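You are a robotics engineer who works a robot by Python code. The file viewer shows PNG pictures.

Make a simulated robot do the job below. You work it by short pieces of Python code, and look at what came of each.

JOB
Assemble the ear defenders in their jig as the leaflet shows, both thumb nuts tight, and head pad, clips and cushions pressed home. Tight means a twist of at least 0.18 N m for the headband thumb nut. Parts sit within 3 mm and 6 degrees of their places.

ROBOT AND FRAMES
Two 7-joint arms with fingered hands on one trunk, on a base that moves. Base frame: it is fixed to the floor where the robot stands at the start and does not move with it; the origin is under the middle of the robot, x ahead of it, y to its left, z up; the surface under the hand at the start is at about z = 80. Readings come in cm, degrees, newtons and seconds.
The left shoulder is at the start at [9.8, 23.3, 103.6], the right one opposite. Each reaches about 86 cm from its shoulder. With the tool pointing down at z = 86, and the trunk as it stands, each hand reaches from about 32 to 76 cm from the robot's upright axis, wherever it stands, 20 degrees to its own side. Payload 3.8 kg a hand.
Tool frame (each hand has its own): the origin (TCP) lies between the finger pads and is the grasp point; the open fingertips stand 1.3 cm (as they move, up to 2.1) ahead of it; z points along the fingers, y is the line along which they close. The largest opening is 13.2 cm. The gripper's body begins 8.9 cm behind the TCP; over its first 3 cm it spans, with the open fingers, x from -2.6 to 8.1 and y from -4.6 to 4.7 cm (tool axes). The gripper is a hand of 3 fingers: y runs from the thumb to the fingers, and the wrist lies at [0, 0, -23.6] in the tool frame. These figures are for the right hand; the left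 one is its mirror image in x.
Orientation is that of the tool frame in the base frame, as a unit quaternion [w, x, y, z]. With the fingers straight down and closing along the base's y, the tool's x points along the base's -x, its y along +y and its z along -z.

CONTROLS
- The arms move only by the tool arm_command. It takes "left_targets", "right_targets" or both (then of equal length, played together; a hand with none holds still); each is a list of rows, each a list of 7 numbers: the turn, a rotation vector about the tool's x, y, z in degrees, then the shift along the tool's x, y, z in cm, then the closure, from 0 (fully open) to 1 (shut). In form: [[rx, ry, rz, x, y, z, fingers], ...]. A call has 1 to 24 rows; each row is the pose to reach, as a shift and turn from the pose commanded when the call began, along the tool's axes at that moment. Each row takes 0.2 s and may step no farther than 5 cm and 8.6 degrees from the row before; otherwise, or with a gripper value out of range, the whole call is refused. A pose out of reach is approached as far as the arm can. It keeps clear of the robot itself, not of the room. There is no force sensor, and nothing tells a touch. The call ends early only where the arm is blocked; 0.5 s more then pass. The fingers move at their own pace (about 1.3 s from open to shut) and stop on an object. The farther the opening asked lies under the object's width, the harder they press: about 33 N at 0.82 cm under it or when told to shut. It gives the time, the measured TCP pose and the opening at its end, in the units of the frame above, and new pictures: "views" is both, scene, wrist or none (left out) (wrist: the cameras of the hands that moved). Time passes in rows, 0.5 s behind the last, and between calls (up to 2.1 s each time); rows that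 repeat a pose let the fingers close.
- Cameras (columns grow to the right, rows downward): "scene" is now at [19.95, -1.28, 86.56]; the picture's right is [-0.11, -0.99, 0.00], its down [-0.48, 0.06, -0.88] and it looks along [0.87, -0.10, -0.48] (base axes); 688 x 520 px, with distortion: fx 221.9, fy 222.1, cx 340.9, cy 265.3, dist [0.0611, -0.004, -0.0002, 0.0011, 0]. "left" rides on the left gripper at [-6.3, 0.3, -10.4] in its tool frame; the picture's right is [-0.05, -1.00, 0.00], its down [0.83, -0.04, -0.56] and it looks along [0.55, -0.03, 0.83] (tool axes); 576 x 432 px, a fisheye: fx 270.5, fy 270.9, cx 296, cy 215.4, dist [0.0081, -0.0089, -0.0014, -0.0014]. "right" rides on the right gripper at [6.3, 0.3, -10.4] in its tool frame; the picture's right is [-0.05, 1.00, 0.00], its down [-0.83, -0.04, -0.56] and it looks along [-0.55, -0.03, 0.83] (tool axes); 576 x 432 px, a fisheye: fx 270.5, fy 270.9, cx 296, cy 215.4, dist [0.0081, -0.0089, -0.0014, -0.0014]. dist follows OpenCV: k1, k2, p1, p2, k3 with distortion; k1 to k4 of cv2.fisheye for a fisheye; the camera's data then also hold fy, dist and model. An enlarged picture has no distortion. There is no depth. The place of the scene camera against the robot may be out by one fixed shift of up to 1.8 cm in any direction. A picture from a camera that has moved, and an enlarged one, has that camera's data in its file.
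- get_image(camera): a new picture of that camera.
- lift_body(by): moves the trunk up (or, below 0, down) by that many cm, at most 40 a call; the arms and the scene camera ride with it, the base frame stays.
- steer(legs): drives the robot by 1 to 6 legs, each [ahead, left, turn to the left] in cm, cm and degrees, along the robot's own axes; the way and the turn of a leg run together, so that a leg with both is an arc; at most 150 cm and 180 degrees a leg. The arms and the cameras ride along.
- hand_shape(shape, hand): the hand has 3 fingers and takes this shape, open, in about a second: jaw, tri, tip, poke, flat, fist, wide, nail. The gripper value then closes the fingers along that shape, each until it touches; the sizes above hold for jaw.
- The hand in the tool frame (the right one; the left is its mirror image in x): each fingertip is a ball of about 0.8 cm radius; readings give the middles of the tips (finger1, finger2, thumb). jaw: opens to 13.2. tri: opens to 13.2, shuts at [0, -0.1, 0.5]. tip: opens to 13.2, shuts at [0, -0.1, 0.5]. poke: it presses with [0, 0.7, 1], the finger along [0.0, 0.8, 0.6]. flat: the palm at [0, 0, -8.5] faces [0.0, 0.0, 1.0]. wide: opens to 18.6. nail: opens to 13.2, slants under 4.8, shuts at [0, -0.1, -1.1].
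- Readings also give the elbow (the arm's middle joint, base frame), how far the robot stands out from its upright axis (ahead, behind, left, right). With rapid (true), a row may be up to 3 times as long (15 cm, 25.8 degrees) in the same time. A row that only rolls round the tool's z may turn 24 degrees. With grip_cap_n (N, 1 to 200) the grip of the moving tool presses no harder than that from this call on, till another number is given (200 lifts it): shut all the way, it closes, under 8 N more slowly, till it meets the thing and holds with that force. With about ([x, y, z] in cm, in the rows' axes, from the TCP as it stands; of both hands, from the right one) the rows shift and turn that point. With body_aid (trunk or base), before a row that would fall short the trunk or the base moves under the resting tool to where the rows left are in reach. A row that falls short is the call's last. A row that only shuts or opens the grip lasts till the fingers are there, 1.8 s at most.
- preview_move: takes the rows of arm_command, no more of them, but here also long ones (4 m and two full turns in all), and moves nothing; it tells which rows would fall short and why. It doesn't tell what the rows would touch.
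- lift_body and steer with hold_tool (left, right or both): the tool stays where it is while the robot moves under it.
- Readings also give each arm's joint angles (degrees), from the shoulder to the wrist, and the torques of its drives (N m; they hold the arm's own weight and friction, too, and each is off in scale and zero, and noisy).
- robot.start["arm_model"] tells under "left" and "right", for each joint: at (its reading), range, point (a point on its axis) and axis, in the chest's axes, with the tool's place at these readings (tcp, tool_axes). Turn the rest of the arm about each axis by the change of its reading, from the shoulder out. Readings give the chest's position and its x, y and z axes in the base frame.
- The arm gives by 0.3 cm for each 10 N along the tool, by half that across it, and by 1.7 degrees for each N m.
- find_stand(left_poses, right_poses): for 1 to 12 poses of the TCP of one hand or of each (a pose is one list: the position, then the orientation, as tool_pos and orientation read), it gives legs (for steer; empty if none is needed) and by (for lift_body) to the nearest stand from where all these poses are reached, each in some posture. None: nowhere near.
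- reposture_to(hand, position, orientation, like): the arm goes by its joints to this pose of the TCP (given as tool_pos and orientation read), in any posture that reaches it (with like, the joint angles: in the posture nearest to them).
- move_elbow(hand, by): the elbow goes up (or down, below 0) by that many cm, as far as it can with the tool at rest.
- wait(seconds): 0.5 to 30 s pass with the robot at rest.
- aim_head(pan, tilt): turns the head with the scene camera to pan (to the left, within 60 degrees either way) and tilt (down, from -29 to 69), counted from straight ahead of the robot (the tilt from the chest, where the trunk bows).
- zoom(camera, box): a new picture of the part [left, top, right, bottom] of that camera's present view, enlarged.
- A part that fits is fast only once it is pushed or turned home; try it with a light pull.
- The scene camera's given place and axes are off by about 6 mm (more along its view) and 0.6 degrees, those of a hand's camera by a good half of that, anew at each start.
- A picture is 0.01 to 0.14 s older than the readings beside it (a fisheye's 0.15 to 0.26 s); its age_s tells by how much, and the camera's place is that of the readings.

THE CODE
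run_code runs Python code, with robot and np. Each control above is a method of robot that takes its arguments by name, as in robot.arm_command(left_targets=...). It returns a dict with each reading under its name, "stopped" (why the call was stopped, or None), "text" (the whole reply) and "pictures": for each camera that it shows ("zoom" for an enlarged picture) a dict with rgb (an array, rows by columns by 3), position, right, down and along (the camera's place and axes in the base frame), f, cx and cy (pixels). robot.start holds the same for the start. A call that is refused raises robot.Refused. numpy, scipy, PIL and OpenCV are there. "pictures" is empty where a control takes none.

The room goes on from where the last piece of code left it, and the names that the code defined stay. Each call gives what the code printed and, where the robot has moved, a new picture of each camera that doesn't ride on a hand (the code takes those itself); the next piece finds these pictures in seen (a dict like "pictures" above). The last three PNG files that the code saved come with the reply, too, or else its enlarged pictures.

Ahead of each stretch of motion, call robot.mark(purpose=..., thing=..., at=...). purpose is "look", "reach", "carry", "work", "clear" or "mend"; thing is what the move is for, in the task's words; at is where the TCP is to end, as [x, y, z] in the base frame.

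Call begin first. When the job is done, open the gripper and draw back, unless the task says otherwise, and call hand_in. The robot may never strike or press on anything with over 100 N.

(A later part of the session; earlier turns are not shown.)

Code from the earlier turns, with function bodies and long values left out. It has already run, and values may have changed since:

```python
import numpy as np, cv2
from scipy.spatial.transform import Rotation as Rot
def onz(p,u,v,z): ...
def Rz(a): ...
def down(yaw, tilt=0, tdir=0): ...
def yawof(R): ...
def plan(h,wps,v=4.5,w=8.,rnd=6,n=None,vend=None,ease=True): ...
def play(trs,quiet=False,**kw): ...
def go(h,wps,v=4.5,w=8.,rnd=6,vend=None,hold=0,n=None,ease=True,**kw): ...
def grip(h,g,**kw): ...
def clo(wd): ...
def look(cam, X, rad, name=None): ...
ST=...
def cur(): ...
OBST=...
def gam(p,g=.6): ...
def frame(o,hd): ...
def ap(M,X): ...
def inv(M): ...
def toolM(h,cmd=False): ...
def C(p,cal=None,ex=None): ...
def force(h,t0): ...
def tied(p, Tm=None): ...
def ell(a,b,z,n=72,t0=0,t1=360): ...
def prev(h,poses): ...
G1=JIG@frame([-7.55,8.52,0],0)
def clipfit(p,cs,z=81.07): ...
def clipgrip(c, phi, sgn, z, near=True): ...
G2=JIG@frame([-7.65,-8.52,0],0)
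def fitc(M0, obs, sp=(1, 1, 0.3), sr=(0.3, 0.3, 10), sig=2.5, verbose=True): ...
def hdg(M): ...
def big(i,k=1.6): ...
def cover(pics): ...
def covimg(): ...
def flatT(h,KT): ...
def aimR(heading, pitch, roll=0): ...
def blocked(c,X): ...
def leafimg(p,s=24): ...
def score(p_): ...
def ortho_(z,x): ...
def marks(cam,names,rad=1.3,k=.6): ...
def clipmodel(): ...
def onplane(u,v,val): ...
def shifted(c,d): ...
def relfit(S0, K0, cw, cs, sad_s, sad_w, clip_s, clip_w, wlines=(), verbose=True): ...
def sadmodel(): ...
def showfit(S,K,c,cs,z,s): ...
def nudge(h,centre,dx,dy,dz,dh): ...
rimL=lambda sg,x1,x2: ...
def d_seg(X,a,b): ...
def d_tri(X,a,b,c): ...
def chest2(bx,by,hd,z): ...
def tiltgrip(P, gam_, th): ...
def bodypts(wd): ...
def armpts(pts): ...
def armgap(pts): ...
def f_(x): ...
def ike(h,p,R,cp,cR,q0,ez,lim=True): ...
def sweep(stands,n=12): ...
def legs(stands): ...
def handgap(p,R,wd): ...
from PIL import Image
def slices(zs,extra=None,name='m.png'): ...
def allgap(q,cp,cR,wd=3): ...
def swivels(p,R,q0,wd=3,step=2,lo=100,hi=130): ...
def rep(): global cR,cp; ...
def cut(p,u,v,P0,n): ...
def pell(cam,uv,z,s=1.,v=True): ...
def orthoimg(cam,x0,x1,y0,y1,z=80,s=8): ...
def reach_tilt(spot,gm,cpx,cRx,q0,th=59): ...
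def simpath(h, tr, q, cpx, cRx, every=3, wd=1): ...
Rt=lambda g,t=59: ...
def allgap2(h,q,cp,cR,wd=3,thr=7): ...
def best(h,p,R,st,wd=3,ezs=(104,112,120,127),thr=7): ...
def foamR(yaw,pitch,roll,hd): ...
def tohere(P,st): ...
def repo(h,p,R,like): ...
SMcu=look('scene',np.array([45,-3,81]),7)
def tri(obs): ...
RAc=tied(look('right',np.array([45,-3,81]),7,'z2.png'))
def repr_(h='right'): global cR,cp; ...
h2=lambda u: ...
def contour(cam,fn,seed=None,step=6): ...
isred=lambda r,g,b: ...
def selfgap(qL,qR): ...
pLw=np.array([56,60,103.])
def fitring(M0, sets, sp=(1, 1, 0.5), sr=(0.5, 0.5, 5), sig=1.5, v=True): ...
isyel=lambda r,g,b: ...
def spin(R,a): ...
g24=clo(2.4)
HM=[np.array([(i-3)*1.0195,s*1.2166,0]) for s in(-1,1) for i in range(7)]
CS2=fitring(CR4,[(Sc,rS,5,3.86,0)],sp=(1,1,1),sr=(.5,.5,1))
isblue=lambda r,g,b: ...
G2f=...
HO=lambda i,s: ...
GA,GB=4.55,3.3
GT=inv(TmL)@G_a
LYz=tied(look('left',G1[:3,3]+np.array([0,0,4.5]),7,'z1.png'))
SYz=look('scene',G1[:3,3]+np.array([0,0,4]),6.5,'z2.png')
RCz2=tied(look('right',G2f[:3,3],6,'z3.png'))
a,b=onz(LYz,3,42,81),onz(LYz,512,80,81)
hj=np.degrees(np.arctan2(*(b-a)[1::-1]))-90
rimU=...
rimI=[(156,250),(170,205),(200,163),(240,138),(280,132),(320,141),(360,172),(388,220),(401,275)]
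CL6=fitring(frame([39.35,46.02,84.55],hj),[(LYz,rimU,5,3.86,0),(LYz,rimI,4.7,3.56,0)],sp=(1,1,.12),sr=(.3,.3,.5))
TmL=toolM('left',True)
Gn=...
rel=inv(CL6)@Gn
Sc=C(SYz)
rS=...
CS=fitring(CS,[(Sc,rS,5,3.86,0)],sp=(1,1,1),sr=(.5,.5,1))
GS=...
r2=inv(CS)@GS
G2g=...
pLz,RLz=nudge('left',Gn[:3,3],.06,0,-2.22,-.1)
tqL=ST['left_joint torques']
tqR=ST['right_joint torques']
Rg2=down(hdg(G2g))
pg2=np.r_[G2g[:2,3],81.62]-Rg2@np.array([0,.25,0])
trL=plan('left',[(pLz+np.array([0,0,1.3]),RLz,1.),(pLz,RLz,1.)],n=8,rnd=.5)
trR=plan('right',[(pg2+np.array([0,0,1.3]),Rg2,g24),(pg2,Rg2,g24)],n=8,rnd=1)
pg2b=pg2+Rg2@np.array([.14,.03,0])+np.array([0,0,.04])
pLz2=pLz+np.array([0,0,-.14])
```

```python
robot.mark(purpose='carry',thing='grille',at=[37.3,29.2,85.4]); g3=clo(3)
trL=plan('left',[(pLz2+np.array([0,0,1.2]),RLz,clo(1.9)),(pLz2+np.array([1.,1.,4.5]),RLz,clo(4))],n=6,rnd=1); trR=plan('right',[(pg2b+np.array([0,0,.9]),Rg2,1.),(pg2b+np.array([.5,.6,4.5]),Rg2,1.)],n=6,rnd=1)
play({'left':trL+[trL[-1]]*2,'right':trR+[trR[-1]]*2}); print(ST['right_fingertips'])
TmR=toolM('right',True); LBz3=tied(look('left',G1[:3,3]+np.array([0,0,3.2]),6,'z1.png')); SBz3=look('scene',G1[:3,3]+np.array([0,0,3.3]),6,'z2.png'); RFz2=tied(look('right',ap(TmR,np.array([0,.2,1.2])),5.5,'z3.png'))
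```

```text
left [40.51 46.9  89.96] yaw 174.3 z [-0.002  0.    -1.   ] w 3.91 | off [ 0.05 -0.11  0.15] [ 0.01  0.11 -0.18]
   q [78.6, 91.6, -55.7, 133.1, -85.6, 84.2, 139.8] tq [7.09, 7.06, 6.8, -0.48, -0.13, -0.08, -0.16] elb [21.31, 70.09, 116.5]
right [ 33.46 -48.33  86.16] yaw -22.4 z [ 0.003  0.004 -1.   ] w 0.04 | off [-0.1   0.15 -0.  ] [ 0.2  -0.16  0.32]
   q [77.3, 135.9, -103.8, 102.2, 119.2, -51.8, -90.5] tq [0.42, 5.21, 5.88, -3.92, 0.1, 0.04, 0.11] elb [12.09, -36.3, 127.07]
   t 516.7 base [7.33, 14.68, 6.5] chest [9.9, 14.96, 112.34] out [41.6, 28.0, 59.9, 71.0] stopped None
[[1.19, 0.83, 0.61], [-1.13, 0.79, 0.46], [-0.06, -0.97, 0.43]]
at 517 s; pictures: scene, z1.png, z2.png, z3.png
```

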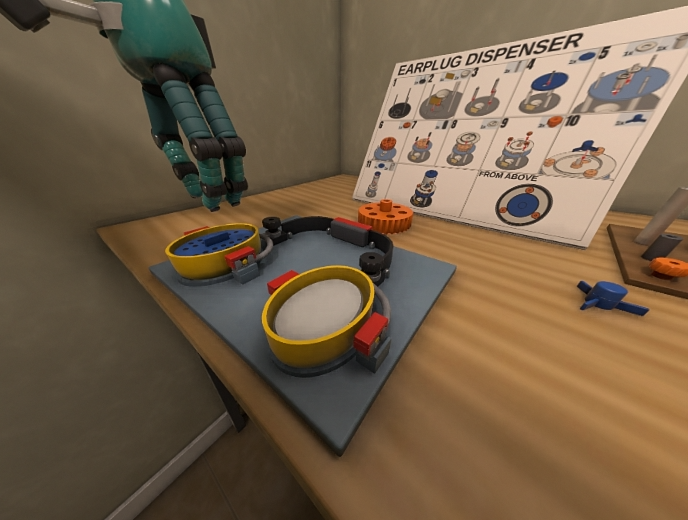

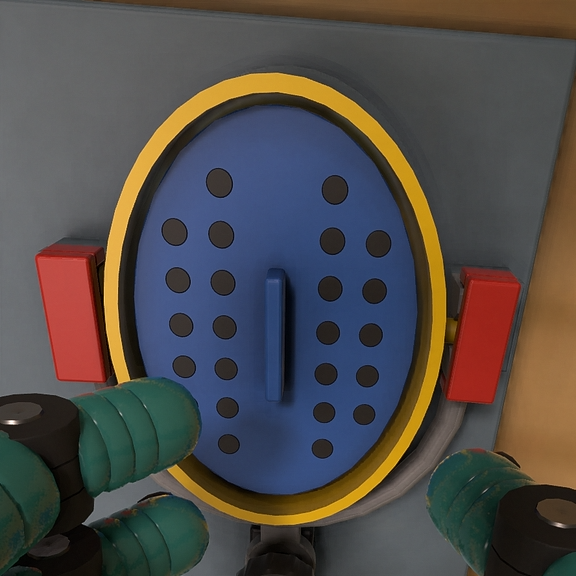

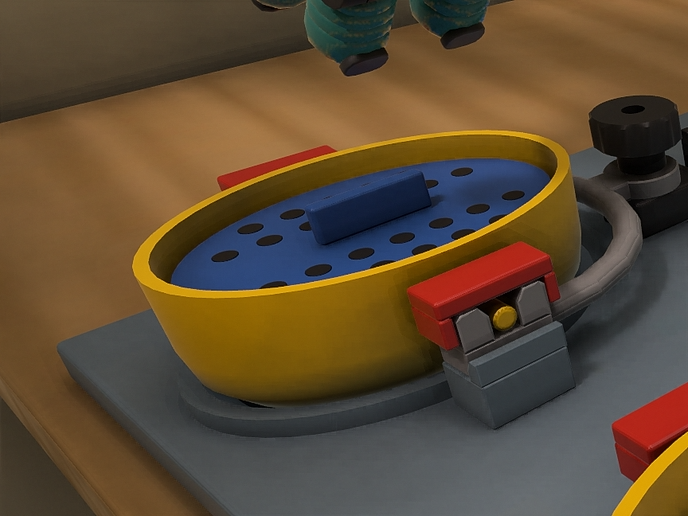

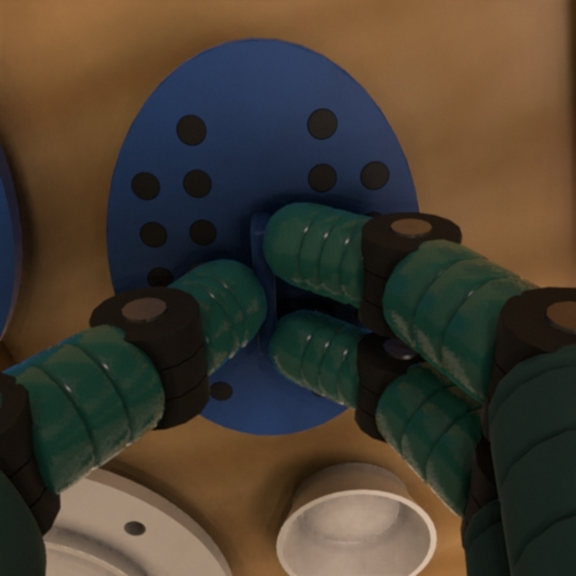

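```python
rimU=[(104,290),(110,230),(130,168),(163,118),(205,86),(245,74),(278,73),(318,80),(362,106),(405,155),(433,215),(446,285),(444,350),(425,420),(388,475),(340,513),(280,525),(230,514),(185,490),(112,365)]
a,b=onz(LBz3,20,1,81),onz(LBz3,572,39,81); hj=np.degrees(np.arctan2(*(b-a)[1::-1]))-90
CL7=fitring(CL6,[(LBz3,rimU,5,3.86,0)],sp=(1,1,.3),sr=(.3,.5,2))
Gs=fitc(frame(CL7[:3,3]-np.array([0,0,.75]),-6.5),[(LBz3,X_,uv) for X_,uv in zip(HM,[(219,183),(221,234),(222,282),(224,327),(225,369),(227,408),(229,444),(335,190),(332,241),(329,288),(328,333),(326,374),(324,412),(323,448)])],sp=(1,1,.3),sr=(2,2,5),sig=1.)
rel=inv(frame(CL7[:3,3],hj))@Gs; print('left grille',rel[:3,3].round(2),round(hdg(rel),1),'jig',hj)
Gr=fitc(frame(ap(TmR,np.array([0,.2,1.5])),-22.7),[(RFz2,X_,uv) for X_,uv in zip([HM[0],HM[1],HM[2],HM[6],HM[7],HM[8]],[(191,130),(197,184),(203,232),(221,391),(322,124),(322,178)])],sp=(1,1,.2),sr=(2,2,5),sig=1.); GTR=inv(TmR)@Gr; print(GTR[:3,3].round(2))
RRh=down(-6.5+(yawof(TmR[:3,:3])-hdg(Gr))); pRh=np.array([37.3,29.22,86.2])-RRh@GTR[:3,3]
WR=[(np.array([37,-45,92.]),Rg2,1.),(np.array([43.5,-35.5,100.5]),down(-15),1.),(np.array([48,-14,100.]),RRh,1.),(np.array([44,10,96.]),RRh,1.),(pRh+np.array([.3,-2,3]),RRh,1.),(pRh,RRh,1.)]
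trR=plan('right',WR,v=4.8,rnd=5); n=len(trR); print(n); cp,cR=cur()
for p,R,g in trR[:9]:
    X=p+np.array([0,0,-1.8])+ell(4.6,3.3,0,24)@Rz(yawof(R)).T; print(p.round(),OBST['rods'](X).min().round(1),handgap(p,R,1) if False else '')
trL=plan('left',[(np.array([46,53,96.]),down(175),g3),(pLw,down(176),g3)],n=10); trL=trL+[trL[-1]]*(24-len(trL)); trR=trR+[trR[-1]]*(24-n)
play({'left':trL,'right':trR}); repr_(); repr_('left')
RGz2=tied(look('right',G2[:3,3]+np.array([0,0,4.5]),7,'z1.png')); SGz2=look('scene',G2[:3,3]+np.array([0,0,4]),6.5,'z2.png')
```

```text
ring [39.28 46.1  84.71] hd -5.2 tilt [ 0.  -0.9] +- [0.01 0.02 0.06 0.3  0.9  0.71] rms 1.2
fit [ 0.05 -0.05  0.02 -0.37  0.46  0.72] +- [0.02 0.01 0.06 0.92 0.76 0.17] res [0.6 0.5 0.9 0.4 0.9 0.5 0.3 0.8 0.2 0.9 0.5 0.4 0.4 1. ] -> [39.32 46.04 83.97] hd -5.8
left grille [ 0.05 -0.05 -0.73] 0.1 jig -5.832004966590858
fit [ 0.07 -0.05 -0.09  0.24  0.72 -0.02] +- [0.02 0.01 0.06 1.28 0.68 0.24] res [0.  0.4 0.5 0.  0.1 0.1] -> [ 33.67 -48.36  84.57] hd -22.7
[-0.07  0.15  1.59]
21
[ 35. -47.  88.] 17.0 
[ 37. -45.  91.] 14.7 
[ 39. -43.  94.] 11.6 
[ 41. -39.  97.] 8.5 
[ 43. -36.  99.] 6.1 
[ 44. -32. 100.] 4.2 
[ 45. -27. 100.] 3.7 
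[ 46. -22. 100.] 5.3 
[ 47. -18. 100.] 7.8 
left [ 56.    59.94 103.1 ] yaw 175.8 z [ 0.002 -0.004 -1.   ] w 3.13 | off [ 0.   -0.06  0.1 ] [-0.23 -0.11 -0.24]
   q [97.1, 80.7, -55.5, 81.5, -83.8, 105.5, 104.6] tq [10.89, 6.28, 7.45, -0.85, -0.08, -0.02, -0.11] elb [27.96, 66.34, 118.42]
right [37.2  29.27 87.8 ] yaw -6.3 z [ 0.002  0.002 -1.   ] w 0.02 | off [-0.02  0.19  0.01] [ 0.11 -0.12  0.17]
   q [104.8, 16.9, -71.9, 106.0, 84.1, -93.6, 33.4] tq [17.46, 0.94, 8.59, 1.53, 0.06, 0.1, 0.12] elb [47.96, 1.4, 109.73]
   t 521.6 base [7.33, 14.68, 6.5] chest [9.91, 14.9, 112.38] out [58.3, 28.0, 55.4, 30.7] stopped None
   gaps {}
   gaps {'lwall': 5.8}
at 522 s; pictures: scene, z1.png, z2.png
```

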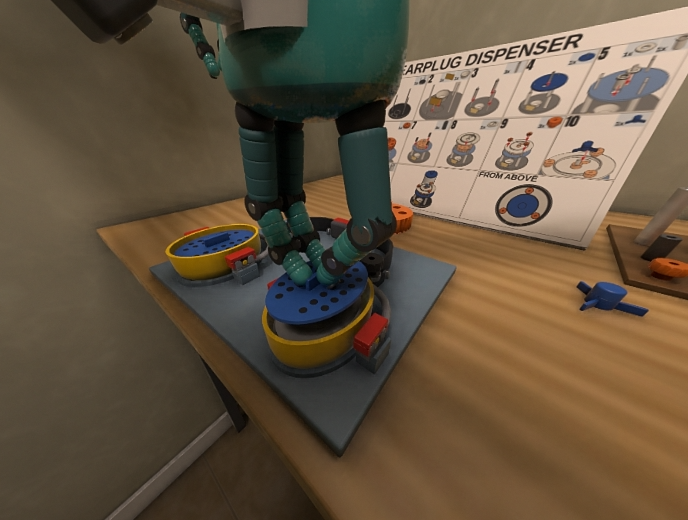

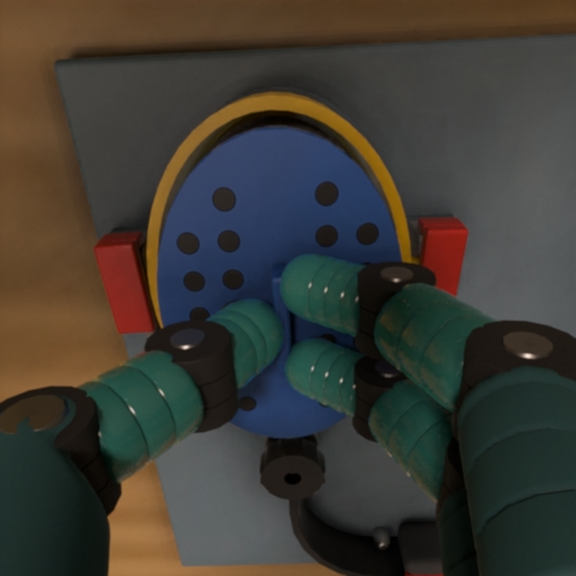

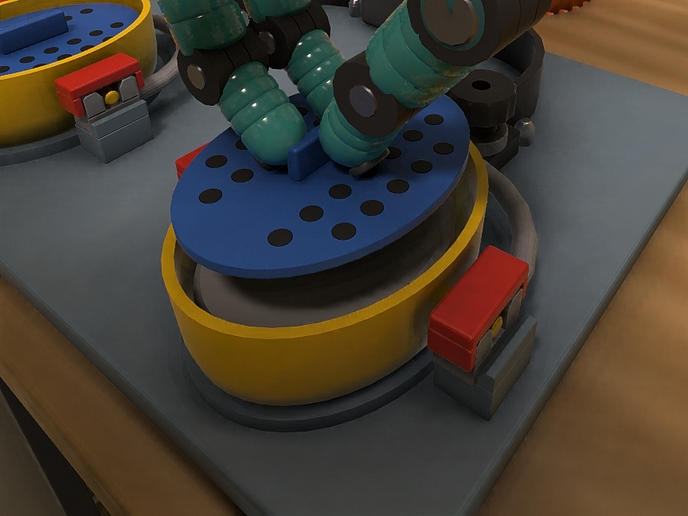

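```python
a,b=onz(RGz2,57,63,81),onz(RGz2,572,37,81); hj=np.degrees(np.arctan2(*(b-a)[1::-1]))-90; print('jig heading',hj)
rimU=[(146,270),(148,222),(160,180),(183,140),(215,110),(248,95),(277,92),(308,97),(345,118),(378,155),(402,203),(412,250),(152,305)]
CR7=fitring(frame([37.3,29.22,84.6],hj),[(RGz2,rimU,5,3.86,0)],sp=(1,1,.1),sr=(.3,.3,.5))
TmR=toolM('right',True); Gn=fitc(TmR@GTR,[(RGz2,X_,uv) for X_,uv in zip([HM[0],HM[1],HM[2],HM[6],HM[7],HM[8]],[(224,199),(229,241),(233,279),(247,404),(327,194),(327,236)])],sp=(1,1,.1),sr=(2,2,5),sig=1.)
rel=inv(frame(CR7[:3,3],hj))@Gn; print('wrist',rel[:3,3].round(2),round(hdg(rel),1))
Sc=C(SGz2); rS=[(161,262),(164,235),(169,222),(168,292),(195,322),(250,339),(310,334),(370,314),(430,276),(472,230),(488,188),(484,160)]
CS2=fitring(CS2,[(Sc,rS,5,3.86,0)],sp=(1,1,1),sr=(.5,.5,1))
GS=fitc(CS2@rel,[(Sc,X_,uv) for X_,uv in zip([HM[0],HM[1],HM[2],HM[5],HM[6],HM[7],HM[8]],[(280,238),(311,213),(340,192),(411,134),(433,119),(211,196),(242,176)])],sp=(.3,.3,.3),sr=(2,2,2),sig=1.); r2=inv(CS2)@GS; print('scene',r2[:3,3].round(2),round(hdg(r2),1))
```

```text
jig heading -6.749128474190172
ring [37.25 29.14 84.63] hd -6.8 tilt [-0. -0.] +- [0.02 0.02 0.08 0.3  0.3  0.49] rms 0.9
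fit [ 0.04  0.    0.01 -0.63 -0.22 -0.11] +- [0.03 0.01 0.06 1.43 0.8  0.3 ] res [0.3 0.2 0.3 0.2 0.2 0.4] -> [37.34 29.22 86.21] hd -6.6
wrist [0.08 0.09 1.59] 0.1
ring [37.1  29.26 84.61] hd -6.4 tilt [-0.3 -1.1] +- [0.04 0.06 0.09 0.55 0.9  1.  ] rms 1.1
fit [ 0.07  0.06 -0.27 -0.03  0.41  0.17] +- [0.05 0.05 0.06 0.69 0.47 0.39] res [0.3 0.6 0.8 1.1 0.7 0.5 0.4] -> [37.24 29.41 85.93] hd -6.1
scene [0.15 0.15 1.31] 0.3
at 522 s; pictures: none, as the robot has not moved
```

```python
pRz,RRz_=nudge('right',Gn[:3,3],-.08,-.09,-2.25,0); tqR=ST['right_joint torques']
go('right',[(pRz+np.array([0,0,1.3]),RRz_,1.),(pRz,RRz_,1.)],n=8,rnd=.5,hold=1); F=force('right',tqR)
RHz2=tied(look('right',G2[:3,3]+np.array([0,0,3.2]),6,'z1.png')); SHz2=look('scene',G2[:3,3]+np.array([0,0,3.3]),6,'z2.png')
```

```text
right [37.01 29.03 85.62] yaw -6.3 z [ 0.002  0.004 -1.   ] w 0.06 | off [-0.12  0.03  0.08] [ 0.22 -0.13  0.17]
   q [102.8, 16.6, -73.9, 106.0, 81.7, -92.2, 33.2] tq [16.52, 0.31, 7.31, 0.75, -0.02, 0.21, 0.12] elb [48.02, 0.85, 108.5]
   t 523.5 base [7.33, 14.68, 6.5] chest [9.9, 14.9, 112.38] out [58.3, 28.0, 55.4, 30.7] stopped None
   push on the world ~ [ 0.  1. -4.] N; dtq [-0.94 -0.63 -1.28 -0.78 -0.08  0.11  0.  ]
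at 524 s; pictures: scene, z1.png, z2.png
```

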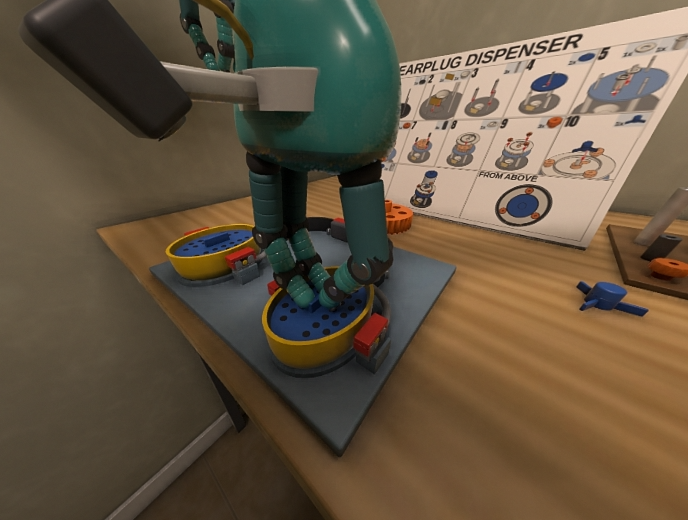

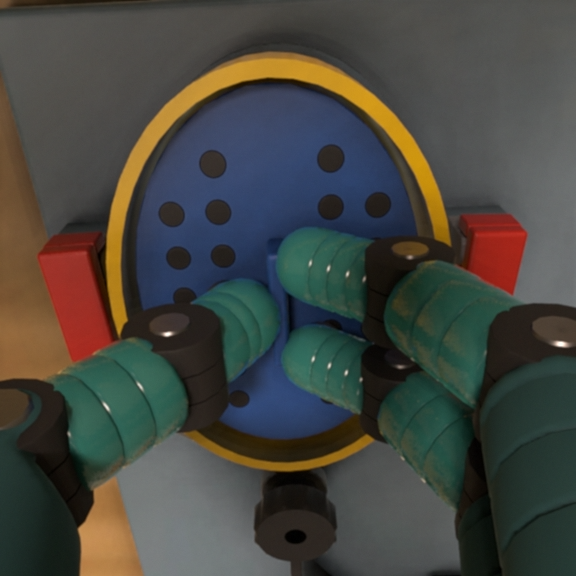

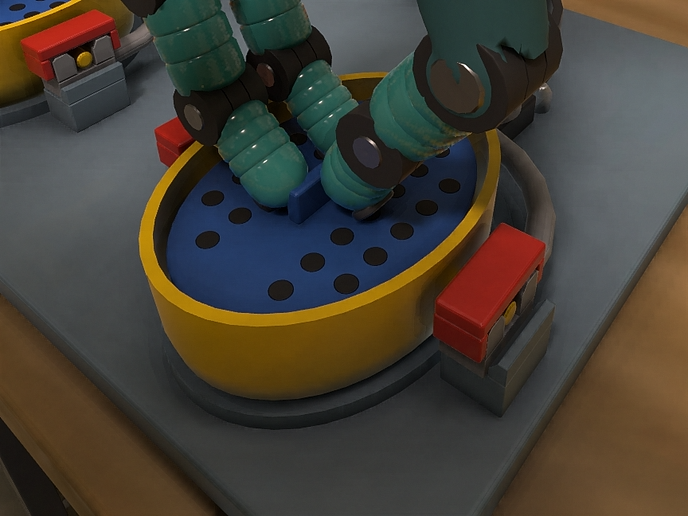

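```python
robot.mark(purpose='clear',thing='grille',at=(pRz+np.array([1,-1.5,4.5])).round(1).tolist())
grip('right',clo(1.6))
go('right',[(pRz+np.array([0,0,1.3]),RRz_,clo(1.8)),(pRz+np.array([1,-1.5,4.5]),RRz_,clo(4.5))],v=1.6,rnd=1,hold=2)
RIz2=tied(look('right',G2[:3,3]+np.array([0,0,3.2]),6,'z1.png')); SIz2=look('scene',G2[:3,3]+np.array([0,0,3.3]),6,'z2.png')
uvO=[(322,158),(270,164),(215,186),(170,222),(145,265),(139,300),(148,345),(180,392),(230,430),(290,452),(340,456),(400,447),(455,421),(498,380),(519,330),(518,290),(500,245),(460,203),(405,173),(360,161)]
e1=pell(RAc,uvO,81.4); uvI=[(330,230),(280,235),(235,256),(208,290),(204,320),(222,357),(265,386),(330,398),(390,390),(435,362),(456,320),(450,285),(420,252),(375,234)]; pell(RAc,uvI,81.5)
Image.fromarray(gam(SMcu,.5)).resize((1032,780)).save('z3.png')
```

```text
right [37.03 29.04 85.64] yaw -6.3 z [ 0.     0.002 -1.   ] w 1.78 | off [-0.1   0.04  0.1 ] [ 0.11 -0.01  0.17]
   q [102.8, 16.6, -74.0, 105.9, 81.6, -92.2, 33.2] tq [17.47, 0.68, 7.9, 0.82, -0.05, 0.08, 0.17] elb [47.92, 0.9, 108.35]
   t 525.0 base [7.33, 14.68, 6.5] chest [9.91, 14.9, 112.38] out [58.3, 28.0, 55.4, 30.7] stopped None
right [38.   27.56 89.97] yaw -6.3 z [ 0.     0.002 -1.   ] w 4.44 | off [-0.13  0.06 -0.07] [ 0.11 -0.01  0.17]
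   q [105.6, 20.4, -69.2, 108.7, 86.7, -95.6, 32.8] tq [18.76, 0.79, 8.37, 1.04, 0.18, 0.01, 0.18] elb [48.49, -0.37, 110.94]
   t 526.6 base [7.33, 14.68, 6.5] chest [9.91, 14.91, 112.38] out [58.3, 28.0, 55.4, 30.4] stopped None
(45.82, -3.35, 81.4, 5.12, 3.86, -11.7)
(45.85, -3.34, 81.5, 3.43, 2.21, -11.0)
at 527 s; pictures: scene, z1.png, z2.png, z3.png
```

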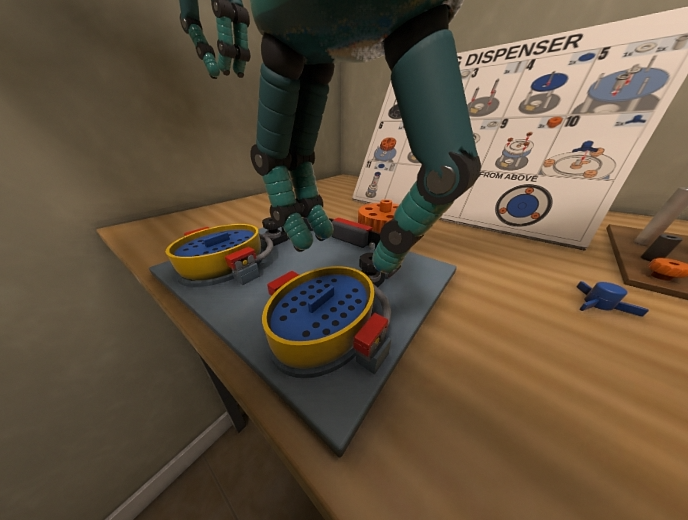

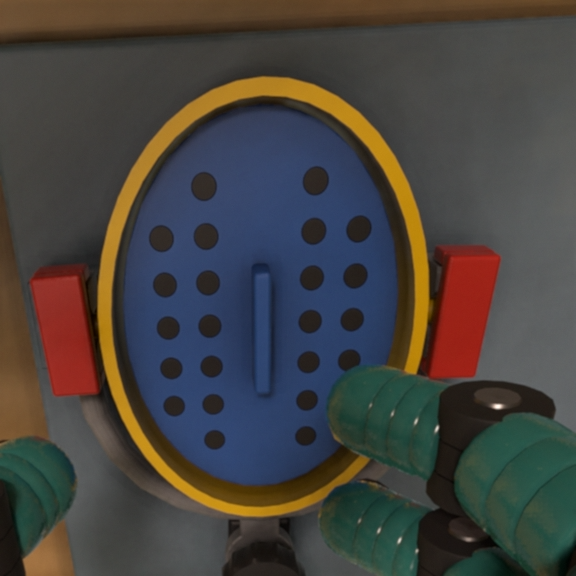

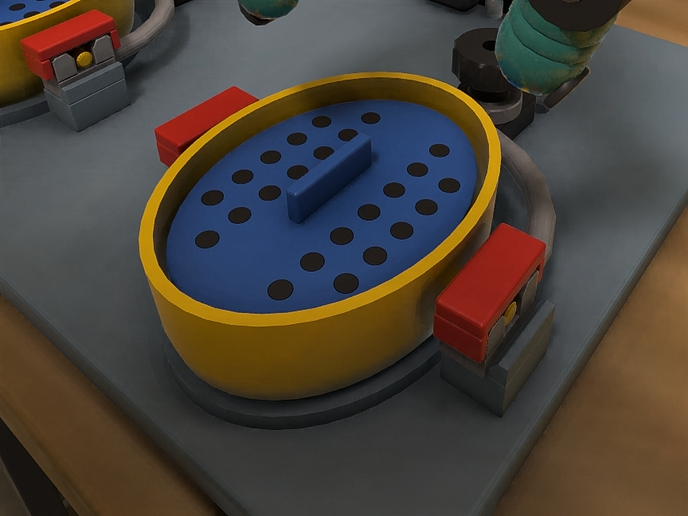

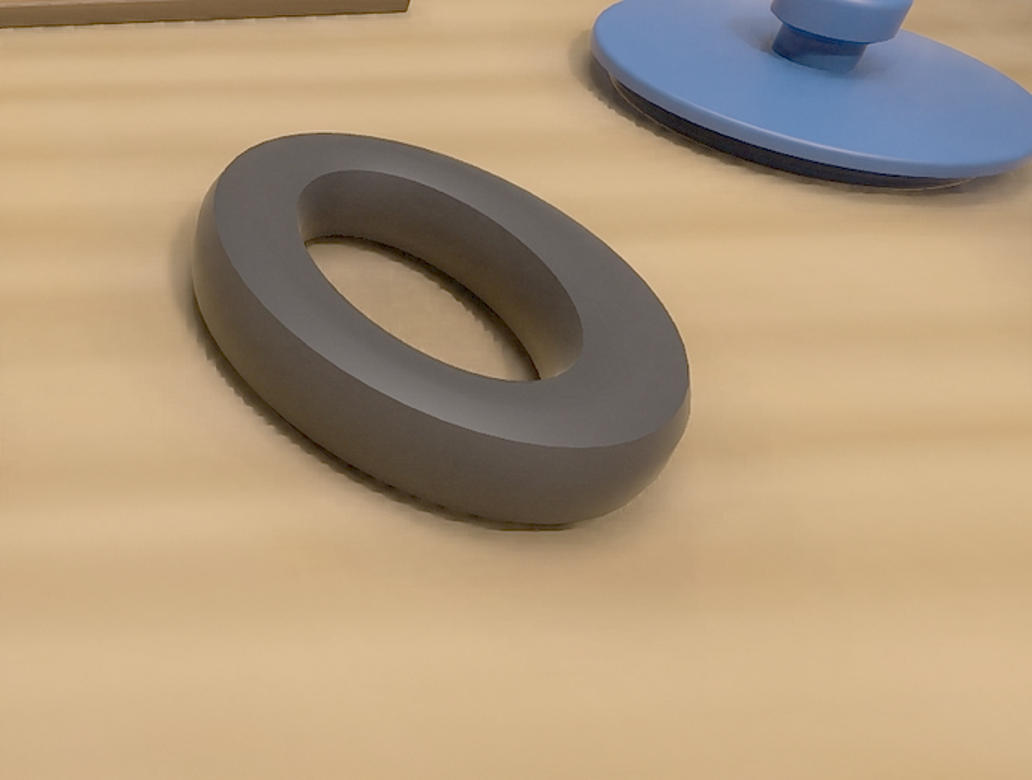

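```python
rimU=[(97,310),(101,245),(120,180),(152,127),(195,92),(238,78),(268,75),(305,81),(348,106),(390,155),(418,215),(429,280),(425,345),(355,477),(310,508),(260,517),(215,508),(168,480),(130,430),(106,375)]
a,b=onz(RIz2,2,43,81),onz(RIz2,572,16,81); hj=np.degrees(np.arctan2(*(b-a)[1::-1]))-90
CR8=fitring(CR7,[(RIz2,rimU,5,3.86,0)],sp=(1,1,.3),sr=(.3,.5,2))
Gs=fitc(frame(CR8[:3,3]-np.array([0,0,.75]),-6.5),[(RIz2,X_,uv) for X_,uv in zip(HM,[(204,186),(206,236),(208,283),(210,326),(211,366),(213,404),(215,439),(316,181),(314,231),(312,278),(310,321),(308,362),(307,400),(305,436)])],sp=(1,1,.3),sr=(2,2,5),sig=1.)
rel=inv(frame(CR8[:3,3],hj))@Gs; print('right grille',rel[:3,3].round(2),round(hdg(rel),1),'jig',hj)
g94=clo(9.4); Rc1=down(-11.4); pc1=np.array([45.82,-3.35,81.7])-Rc1@np.array([0,.25,0]); cp,cR=cur()
WR=[(np.array([44,8,91.]),Rc1,clo(8)),(pc1+np.array([0,1,6]),Rc1,g94),(pc1+np.array([0,0,4.3]),Rc1,g94)]
trR=plan('right',WR,v=4.2,rnd=4); qR=simpath('right',trR,np.array(ST['right_joint angles']),cp,cR,every=2,wd=9.4); prev('right',trR+[(pc1,Rc1,g94)]); print(best('right',pc1,Rc1,(cp,cR),9.4,ezs=(100,106)))
```

```text
ring [37.3  29.23 84.72] hd -3.6 tilt [-0.  -1.1] +- [0.01 0.02 0.06 0.3  1.02 0.78] rms 1.2
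fit [ 0.01  0.   -0.    0.07  0.89 -0.14] +- [0.02 0.01 0.06 0.97 0.8  0.17] res [0.1 0.2 0.4 0.2 0.6 0.2 0.5 0.4 0.2 0.2 0.5 0.3 0.3 0.4] -> [37.32 29.23 83.97] hd -6.6
right grille [ 0.01  0.   -0.75] 0.4 jig -6.99450689865121
[39. 25. 90.] [105.  24. -69. 112.  87. -96.  33.] elb [ 49.  -3. 111.] err 0.0 {}
[41. 18. 91.] [100.  38. -66. 122.  89. -96.  31.] elb [ 49. -11. 111.] err 0.0 {}
[43. 10. 91.] [ 96.  52. -63. 129.  91. -96.  25.] elb [ 48. -19. 112.] err 0.0 {}
[45.  3. 89.] [ 89.  68. -61. 134.  90. -92.  14.] elb [ 43. -27. 112.] err 0.0 {}
[46. -3. 87.] [ 82.  78. -61. 135.  88. -86.   4.] elb [ 39. -32. 113.] err 0.0 {}
[46. -4. 86.] [ 80.  79. -62. 135.  86. -85.   3.] elb [ 38. -32. 113.] err 0.0 {}
every row is in reach
right fingertips at the last pose, as now bent (base frame): [[45.1, -0.3, 81.2], [47.4, -0.8, 81.2], [45.0, -6.7, 81.3]]
(5.4, [64.0, 73.0, -51.0, 133.0, 76.0, -90.0, 1.0], [38.0, -32.0, 106.0], {'rods': 5.4})
at 527 s; pictures: scene
```

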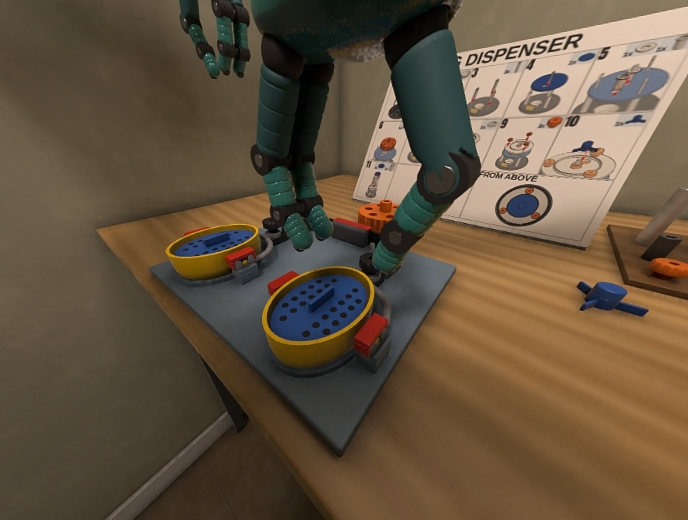

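```python
robot.mark(purpose='reach',thing='cushion',at=pc1.round(1).tolist())
play({'right':trR+[trR[-1]]*2}); repr_()
RJz2=tied(look('right',np.array([45.8,-3.35,81.2]),6.5)); Image.fromarray(gam(RJz2,.5)).resize((864,864),Image.BICUBIC).save('z1.png')
```

```text
right [45.7  -3.63 86.04] yaw -11.5 z [ 0.004 -0.004 -1.   ] w 9.28 | off [-0.07 -0.03  0.04] [-0.25 -0.21 -0.08]
   q [80.6, 79.6, -62.3, 135.2, 85.7, -84.7, 3.0] tq [13.26, 3.39, 7.01, 1.24, -0.01, -0.06, 0.18] elb [38.42, -32.41, 112.63]
   t 529.1 base [7.33, 14.68, 6.5] chest [9.92, 14.91, 112.33] out [58.3, 28.0, 55.4, 56.9] stopped None
   gaps {}
at 529 s; pictures: scene, z1.png
```

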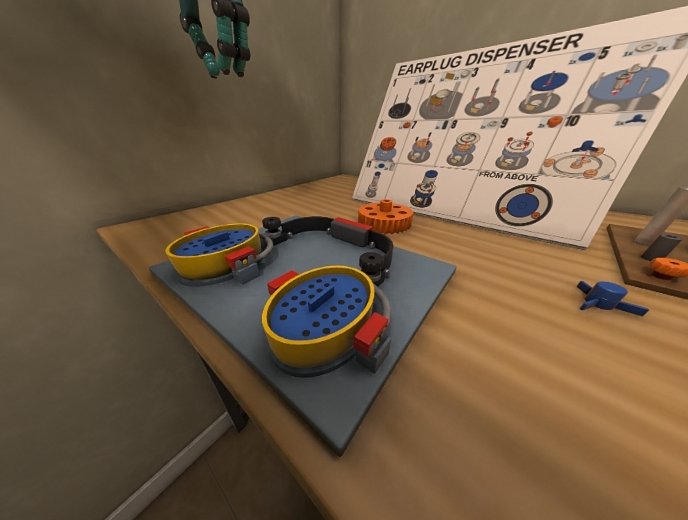

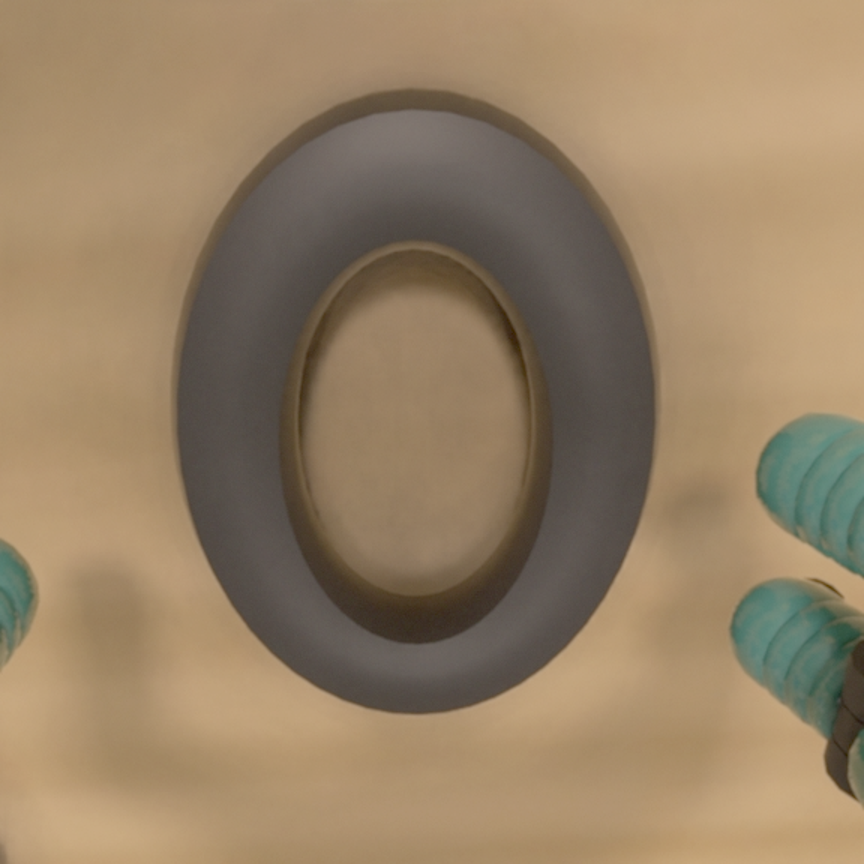

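```python
oc=np.array([(415,110),(350,122),(285,162),(228,228),(190,315),(177,410),(188,505),(222,590),(280,660),(350,703),(418,714),(490,702),(560,657),(615,585),(647,500),(656,410),(642,315),(605,228),(545,160),(480,121)])/1.5
ic=np.array([(412,241),(365,256),(320,298),(290,365),(280,440),(288,515),(315,580),(360,627),(418,643),(470,628),(515,582),(545,515),(553,440),(541,365),(508,298),(462,255)])/1.5
for z in(81.3,81.6,81.9):
    print(z); pell(RJz2,oc,z); pell(RJz2,ic,z); pell(RAc,uvO,z); pell(RAc,uvI,z)
    pell(C(SMcu),[(215,195),(235,160),(280,137),(340,134),(420,149),(520,190),(610,255),(670,330),(689,385),(670,425),(610,446),(520,441),(420,410),(320,355),(245,285),(218,235)],z,1.5)
print('silhouette',[ (z,onz(RJz2,415/1.5,89/1.5,z).round(2)) for z in(80.5,80.8,81.1)])
print('scene near bottom',[(z,onz(C(SMcu),530/1.5,524/1.5,z).round(2)) for z in(80,80.3,80.6)],[(z,onz(C(SMcu),560/1.5,445/1.5,z).round(2)) for z in(81.3,81.6,81.9)])
```

```text
81.3
(46.17, -3.04, 81.3, 5.23, 3.99, -11.9)
(46.17, -3.06, 81.3, 3.54, 2.3, -12.6)
(45.81, -3.37, 81.3, 5.14, 3.88, -11.7)
(45.81, -3.38, 81.3, 3.45, 2.22, -11.0)
(45.56, -3.82, 81.3, 5.19, 3.85, -11.9)
81.6
(46.05, -3.02, 81.6, 5.13, 3.92, -11.9)
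(46.05, -3.04, 81.6, 3.48, 2.26, -12.6)
(45.86, -3.31, 81.6, 5.09, 3.84, -11.7)
(45.86, -3.31, 81.6, 3.42, 2.2, -11.0)
(45.22, -3.44, 81.6, 5.08, 3.78, -11.9)
81.9
(45.93, -3.0, 81.9, 5.03, 3.84, -11.9)
(45.93, -3.01, 81.9, 3.41, 2.21, -12.6)
(45.91, -3.25, 81.9, 5.05, 3.81, -11.7)
(45.92, -3.25, 81.9, 3.39, 2.18, -11.0)
(44.88, -3.07, 81.9, 4.98, 3.7, -11.9)
silhouette [(80.5, array([40.85, -1.79, 80.5 ])), (80.8, array([40.84, -1.79, 80.8 ])), (81.1, array([40.82, -1.79, 81.1 ]))]
scene near bottom [(80, array([40.23, -2.02, 80.  ])), (80.3, array([40.01, -1.71, 80.3 ])), (80.6, array([39.8, -1.4, 80.6]))] [(81.3, array([40.65, -2.45, 81.3 ])), (81.6, array([40.41, -2.11, 81.6 ])), (81.9, array([40.16, -1.76, 81.9 ]))]
at 529 s; pictures: none, as the robot has not moved
```

```python
Rc1=down(-11.9); cc1=np.array([45.97,-3.01,81.8]); pc1=np.r_[cc1[:2],81.75]-Rc1@np.array([0,.22,0]); tqR=ST['right_joint torques']
go('right',[(pc1+np.array([0,0,2.]),Rc1,g94),(pc1,Rc1,g94)],v=1.6,rnd=1,hold=1); force('right',tqR); repr_()
gC=clo(6.6); grip('right',gC,grip_cap_n=12); print(ST['right_fingertips']); assert 7.1<ST['right_gripper_width']<8.1
robot.mark(purpose='carry',thing='cushion',at=[37.3,29.,86.])
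go('right',[(pc1+np.array([0,0,1.2]),Rc1,gC),(pc1+np.array([-.5,2,6.]),Rc1,gC)],v=2.,rnd=1.2,hold=2); print(ST['right_fingertips'])
TmR=toolM('right',True); RKz2=tied(look('right',ap(TmR,np.array([0,.2,.3])),7)); Image.fromarray(gam(RKz2,.5)).resize((864,864),Image.BICUBIC).save('z1.png')
```

```text
right [45.75 -3.11 81.83] yaw -11.9 z [ 0.004 -0.002 -1.   ] w 9.28 | off [-0.17  0.12  0.08] [-0.14 -0.22 -0.03]
   q [76.2, 76.1, -65.4, 133.2, 78.3, -82.2, 4.0] tq [12.83, 4.47, 6.83, 1.78, 0.01, 0.08, 0.09] elb [38.7, -31.57, 110.14]
   t 530.3 base [7.33, 14.68, 6.5] chest [9.94, 14.91, 112.33] out [58.3, 28.0, 55.4, 56.4] stopped None
   push on the world ~ [-0.  0. -1.] N; dtq [-0.43  1.08 -0.18  0.54  0.02  0.14 -0.09]
   gaps {}
right [45.74 -3.13 81.85] yaw -11.9 z [ 0.004 -0.002 -1.   ] w 7.26 | off [-0.18  0.1   0.1 ] [-0.14 -0.22 -0.03]
   q [76.2, 76.2, -65.4, 133.2, 78.3, -82.2, 4.0] tq [13.21, 4.09, 7.03, 1.44, 0.07, 0.03, 0.13] elb [38.7, -31.57, 110.14]
   t 531.5 base [7.33, 14.68, 6.5] chest [9.93, 14.91, 112.33] out [58.3, 28.0, 55.4, 56.5] stopped None
[[1.21, 4.34, 0.52], [-1.26, 4.13, 0.6], [-0.06, -4.72, 0.52]]
right [45.23 -1.18 87.74] yaw -11.9 z [ 0.004 -0.002 -1.   ] w 7.21 | off [-0.19  0.05 -0.01] [-0.14 -0.22 -0.03]
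   q [83.6, 75.3, -60.6, 135.3, 87.9, -88.5, 7.9] tq [13.89, 2.95, 7.02, -0.2, 0.2, 0.04, 0.17] elb [40.09, -30.33, 112.39]
   t 533.0 base [7.33, 14.68, 6.5] chest [9.93, 14.9, 112.33] out [58.3, 28.0, 55.4, 55.2] stopped None
[[1.26, 4.21, 0.48], [-1.26, 4.13, 0.6], [-0.06, -4.72, 0.52]]
at 533 s; pictures: scene, z1.png
```

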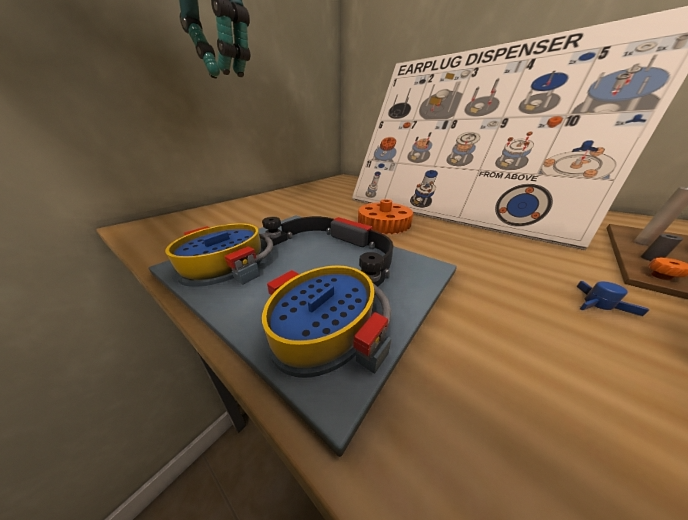

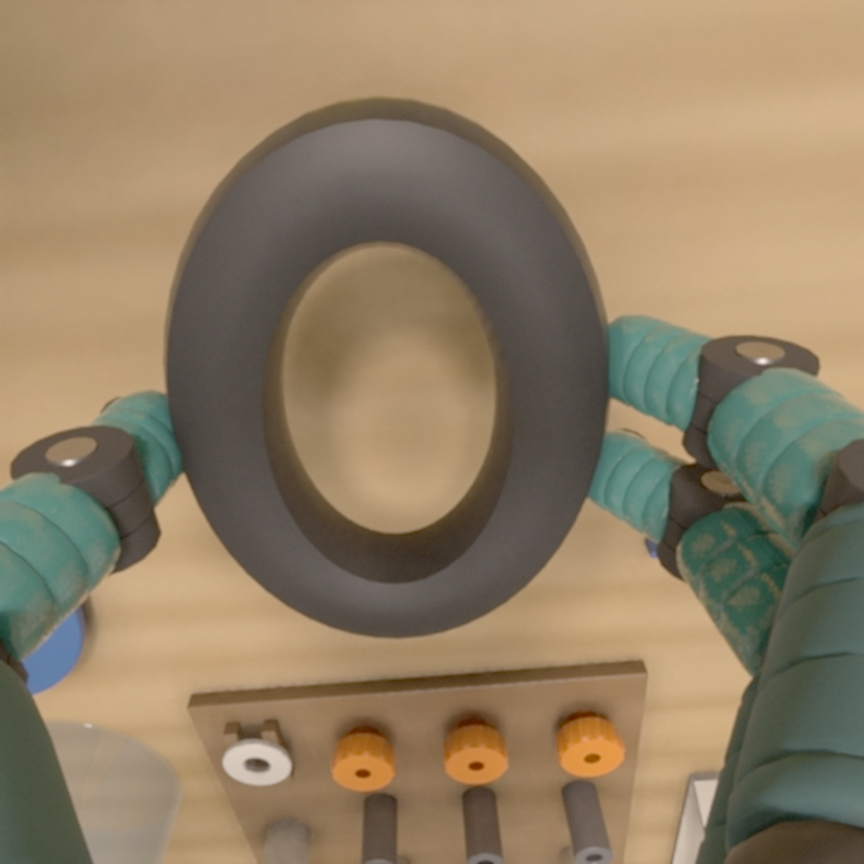

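```python
CA,CB,CAi,CBi=5.06,3.86,3.43,2.22
oc=np.array([(383,119),(320,131),(258,168),(205,230),(174,305),(167,375),(182,455),(215,525),(268,590),(330,626),(395,637),(462,624),(528,583),(578,515),(604,440),(608,365),(595,295),(562,225),(505,163),(445,129)])/1.5
ic=np.array([(383,241),(340,251),(298,285),(270,345),(263,405),(272,470),(300,530),(345,571),(392,583),(440,570),(483,528),(508,465),(513,400),(502,340),(472,283),(430,250)])/1.5
Ch=fitring(frame(ap(TmR,np.array([0,.2,-.05])),-11.9),[(RKz2,oc,CA,CB,0),(RKz2,ic,CAi,CBi,0)],sp=(1,1,.3),sr=(2,2,5)); CTR=inv(TmR)@Ch; print(CTR[:3,3].round(2))
RRh=down(-6.6+(yawof(TmR[:3,:3])-hdg(Ch))); pRh=np.array([37.3,29.2,88.0])-RRh@CTR[:3,3]; print(pRh,yawof(RRh))
WR=[(np.array([42.5,13,91.5]),RRh,gC),(pRh+np.array([.3,-1.5,2.2]),RRh,gC),(pRh,RRh,gC)]
go('right',WR,v=4.2,rnd=4,hold=2); repr_()
RLz2=tied(look('right',G2[:3,3]+np.array([0,0,5.5]),7.5)); Image.fromarray(gam(RLz2,.6)).resize((864,864),Image.BICUBIC).save('z1.png'); SLz2=look('scene',G2[:3,3]+np.array([0,0,4.7]),7); Image.fromarray(gam(SLz2,.6)).resize((1032,780),Image.BICUBIC).save('z2.png')
```

```text
ring [45.45 -1.19 87.81] hd -14.0 tilt [ 0.8 -0.3] +- [0.01 0.02 0.04 1.18 0.53 0.87] rms 0.9
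[-0.01  0.04 -0.06]
[37.28337996 29.16597119 87.94029782] -4.495841630033974
right [37.07 29.14 87.9 ] yaw -4.5 z [ 0.004 -0.002 -1.   ] w 7.21 | off [-0.21 -0.03 -0.04] [-0.12 -0.22  0.02]
   q [104.9, 16.7, -71.7, 105.9, 84.4, -94.1, 31.5] tq [17.3, 0.96, 8.67, 1.26, -0.01, 0.09, 0.17] elb [47.82, 1.41, 109.68]
   t 535.5 base [7.33, 14.68, 6.5] chest [9.91, 14.9, 112.37] out [58.3, 28.0, 55.4, 30.7] stopped None
   gaps {}
at 536 s; pictures: scene, z1.png, z2.png
```

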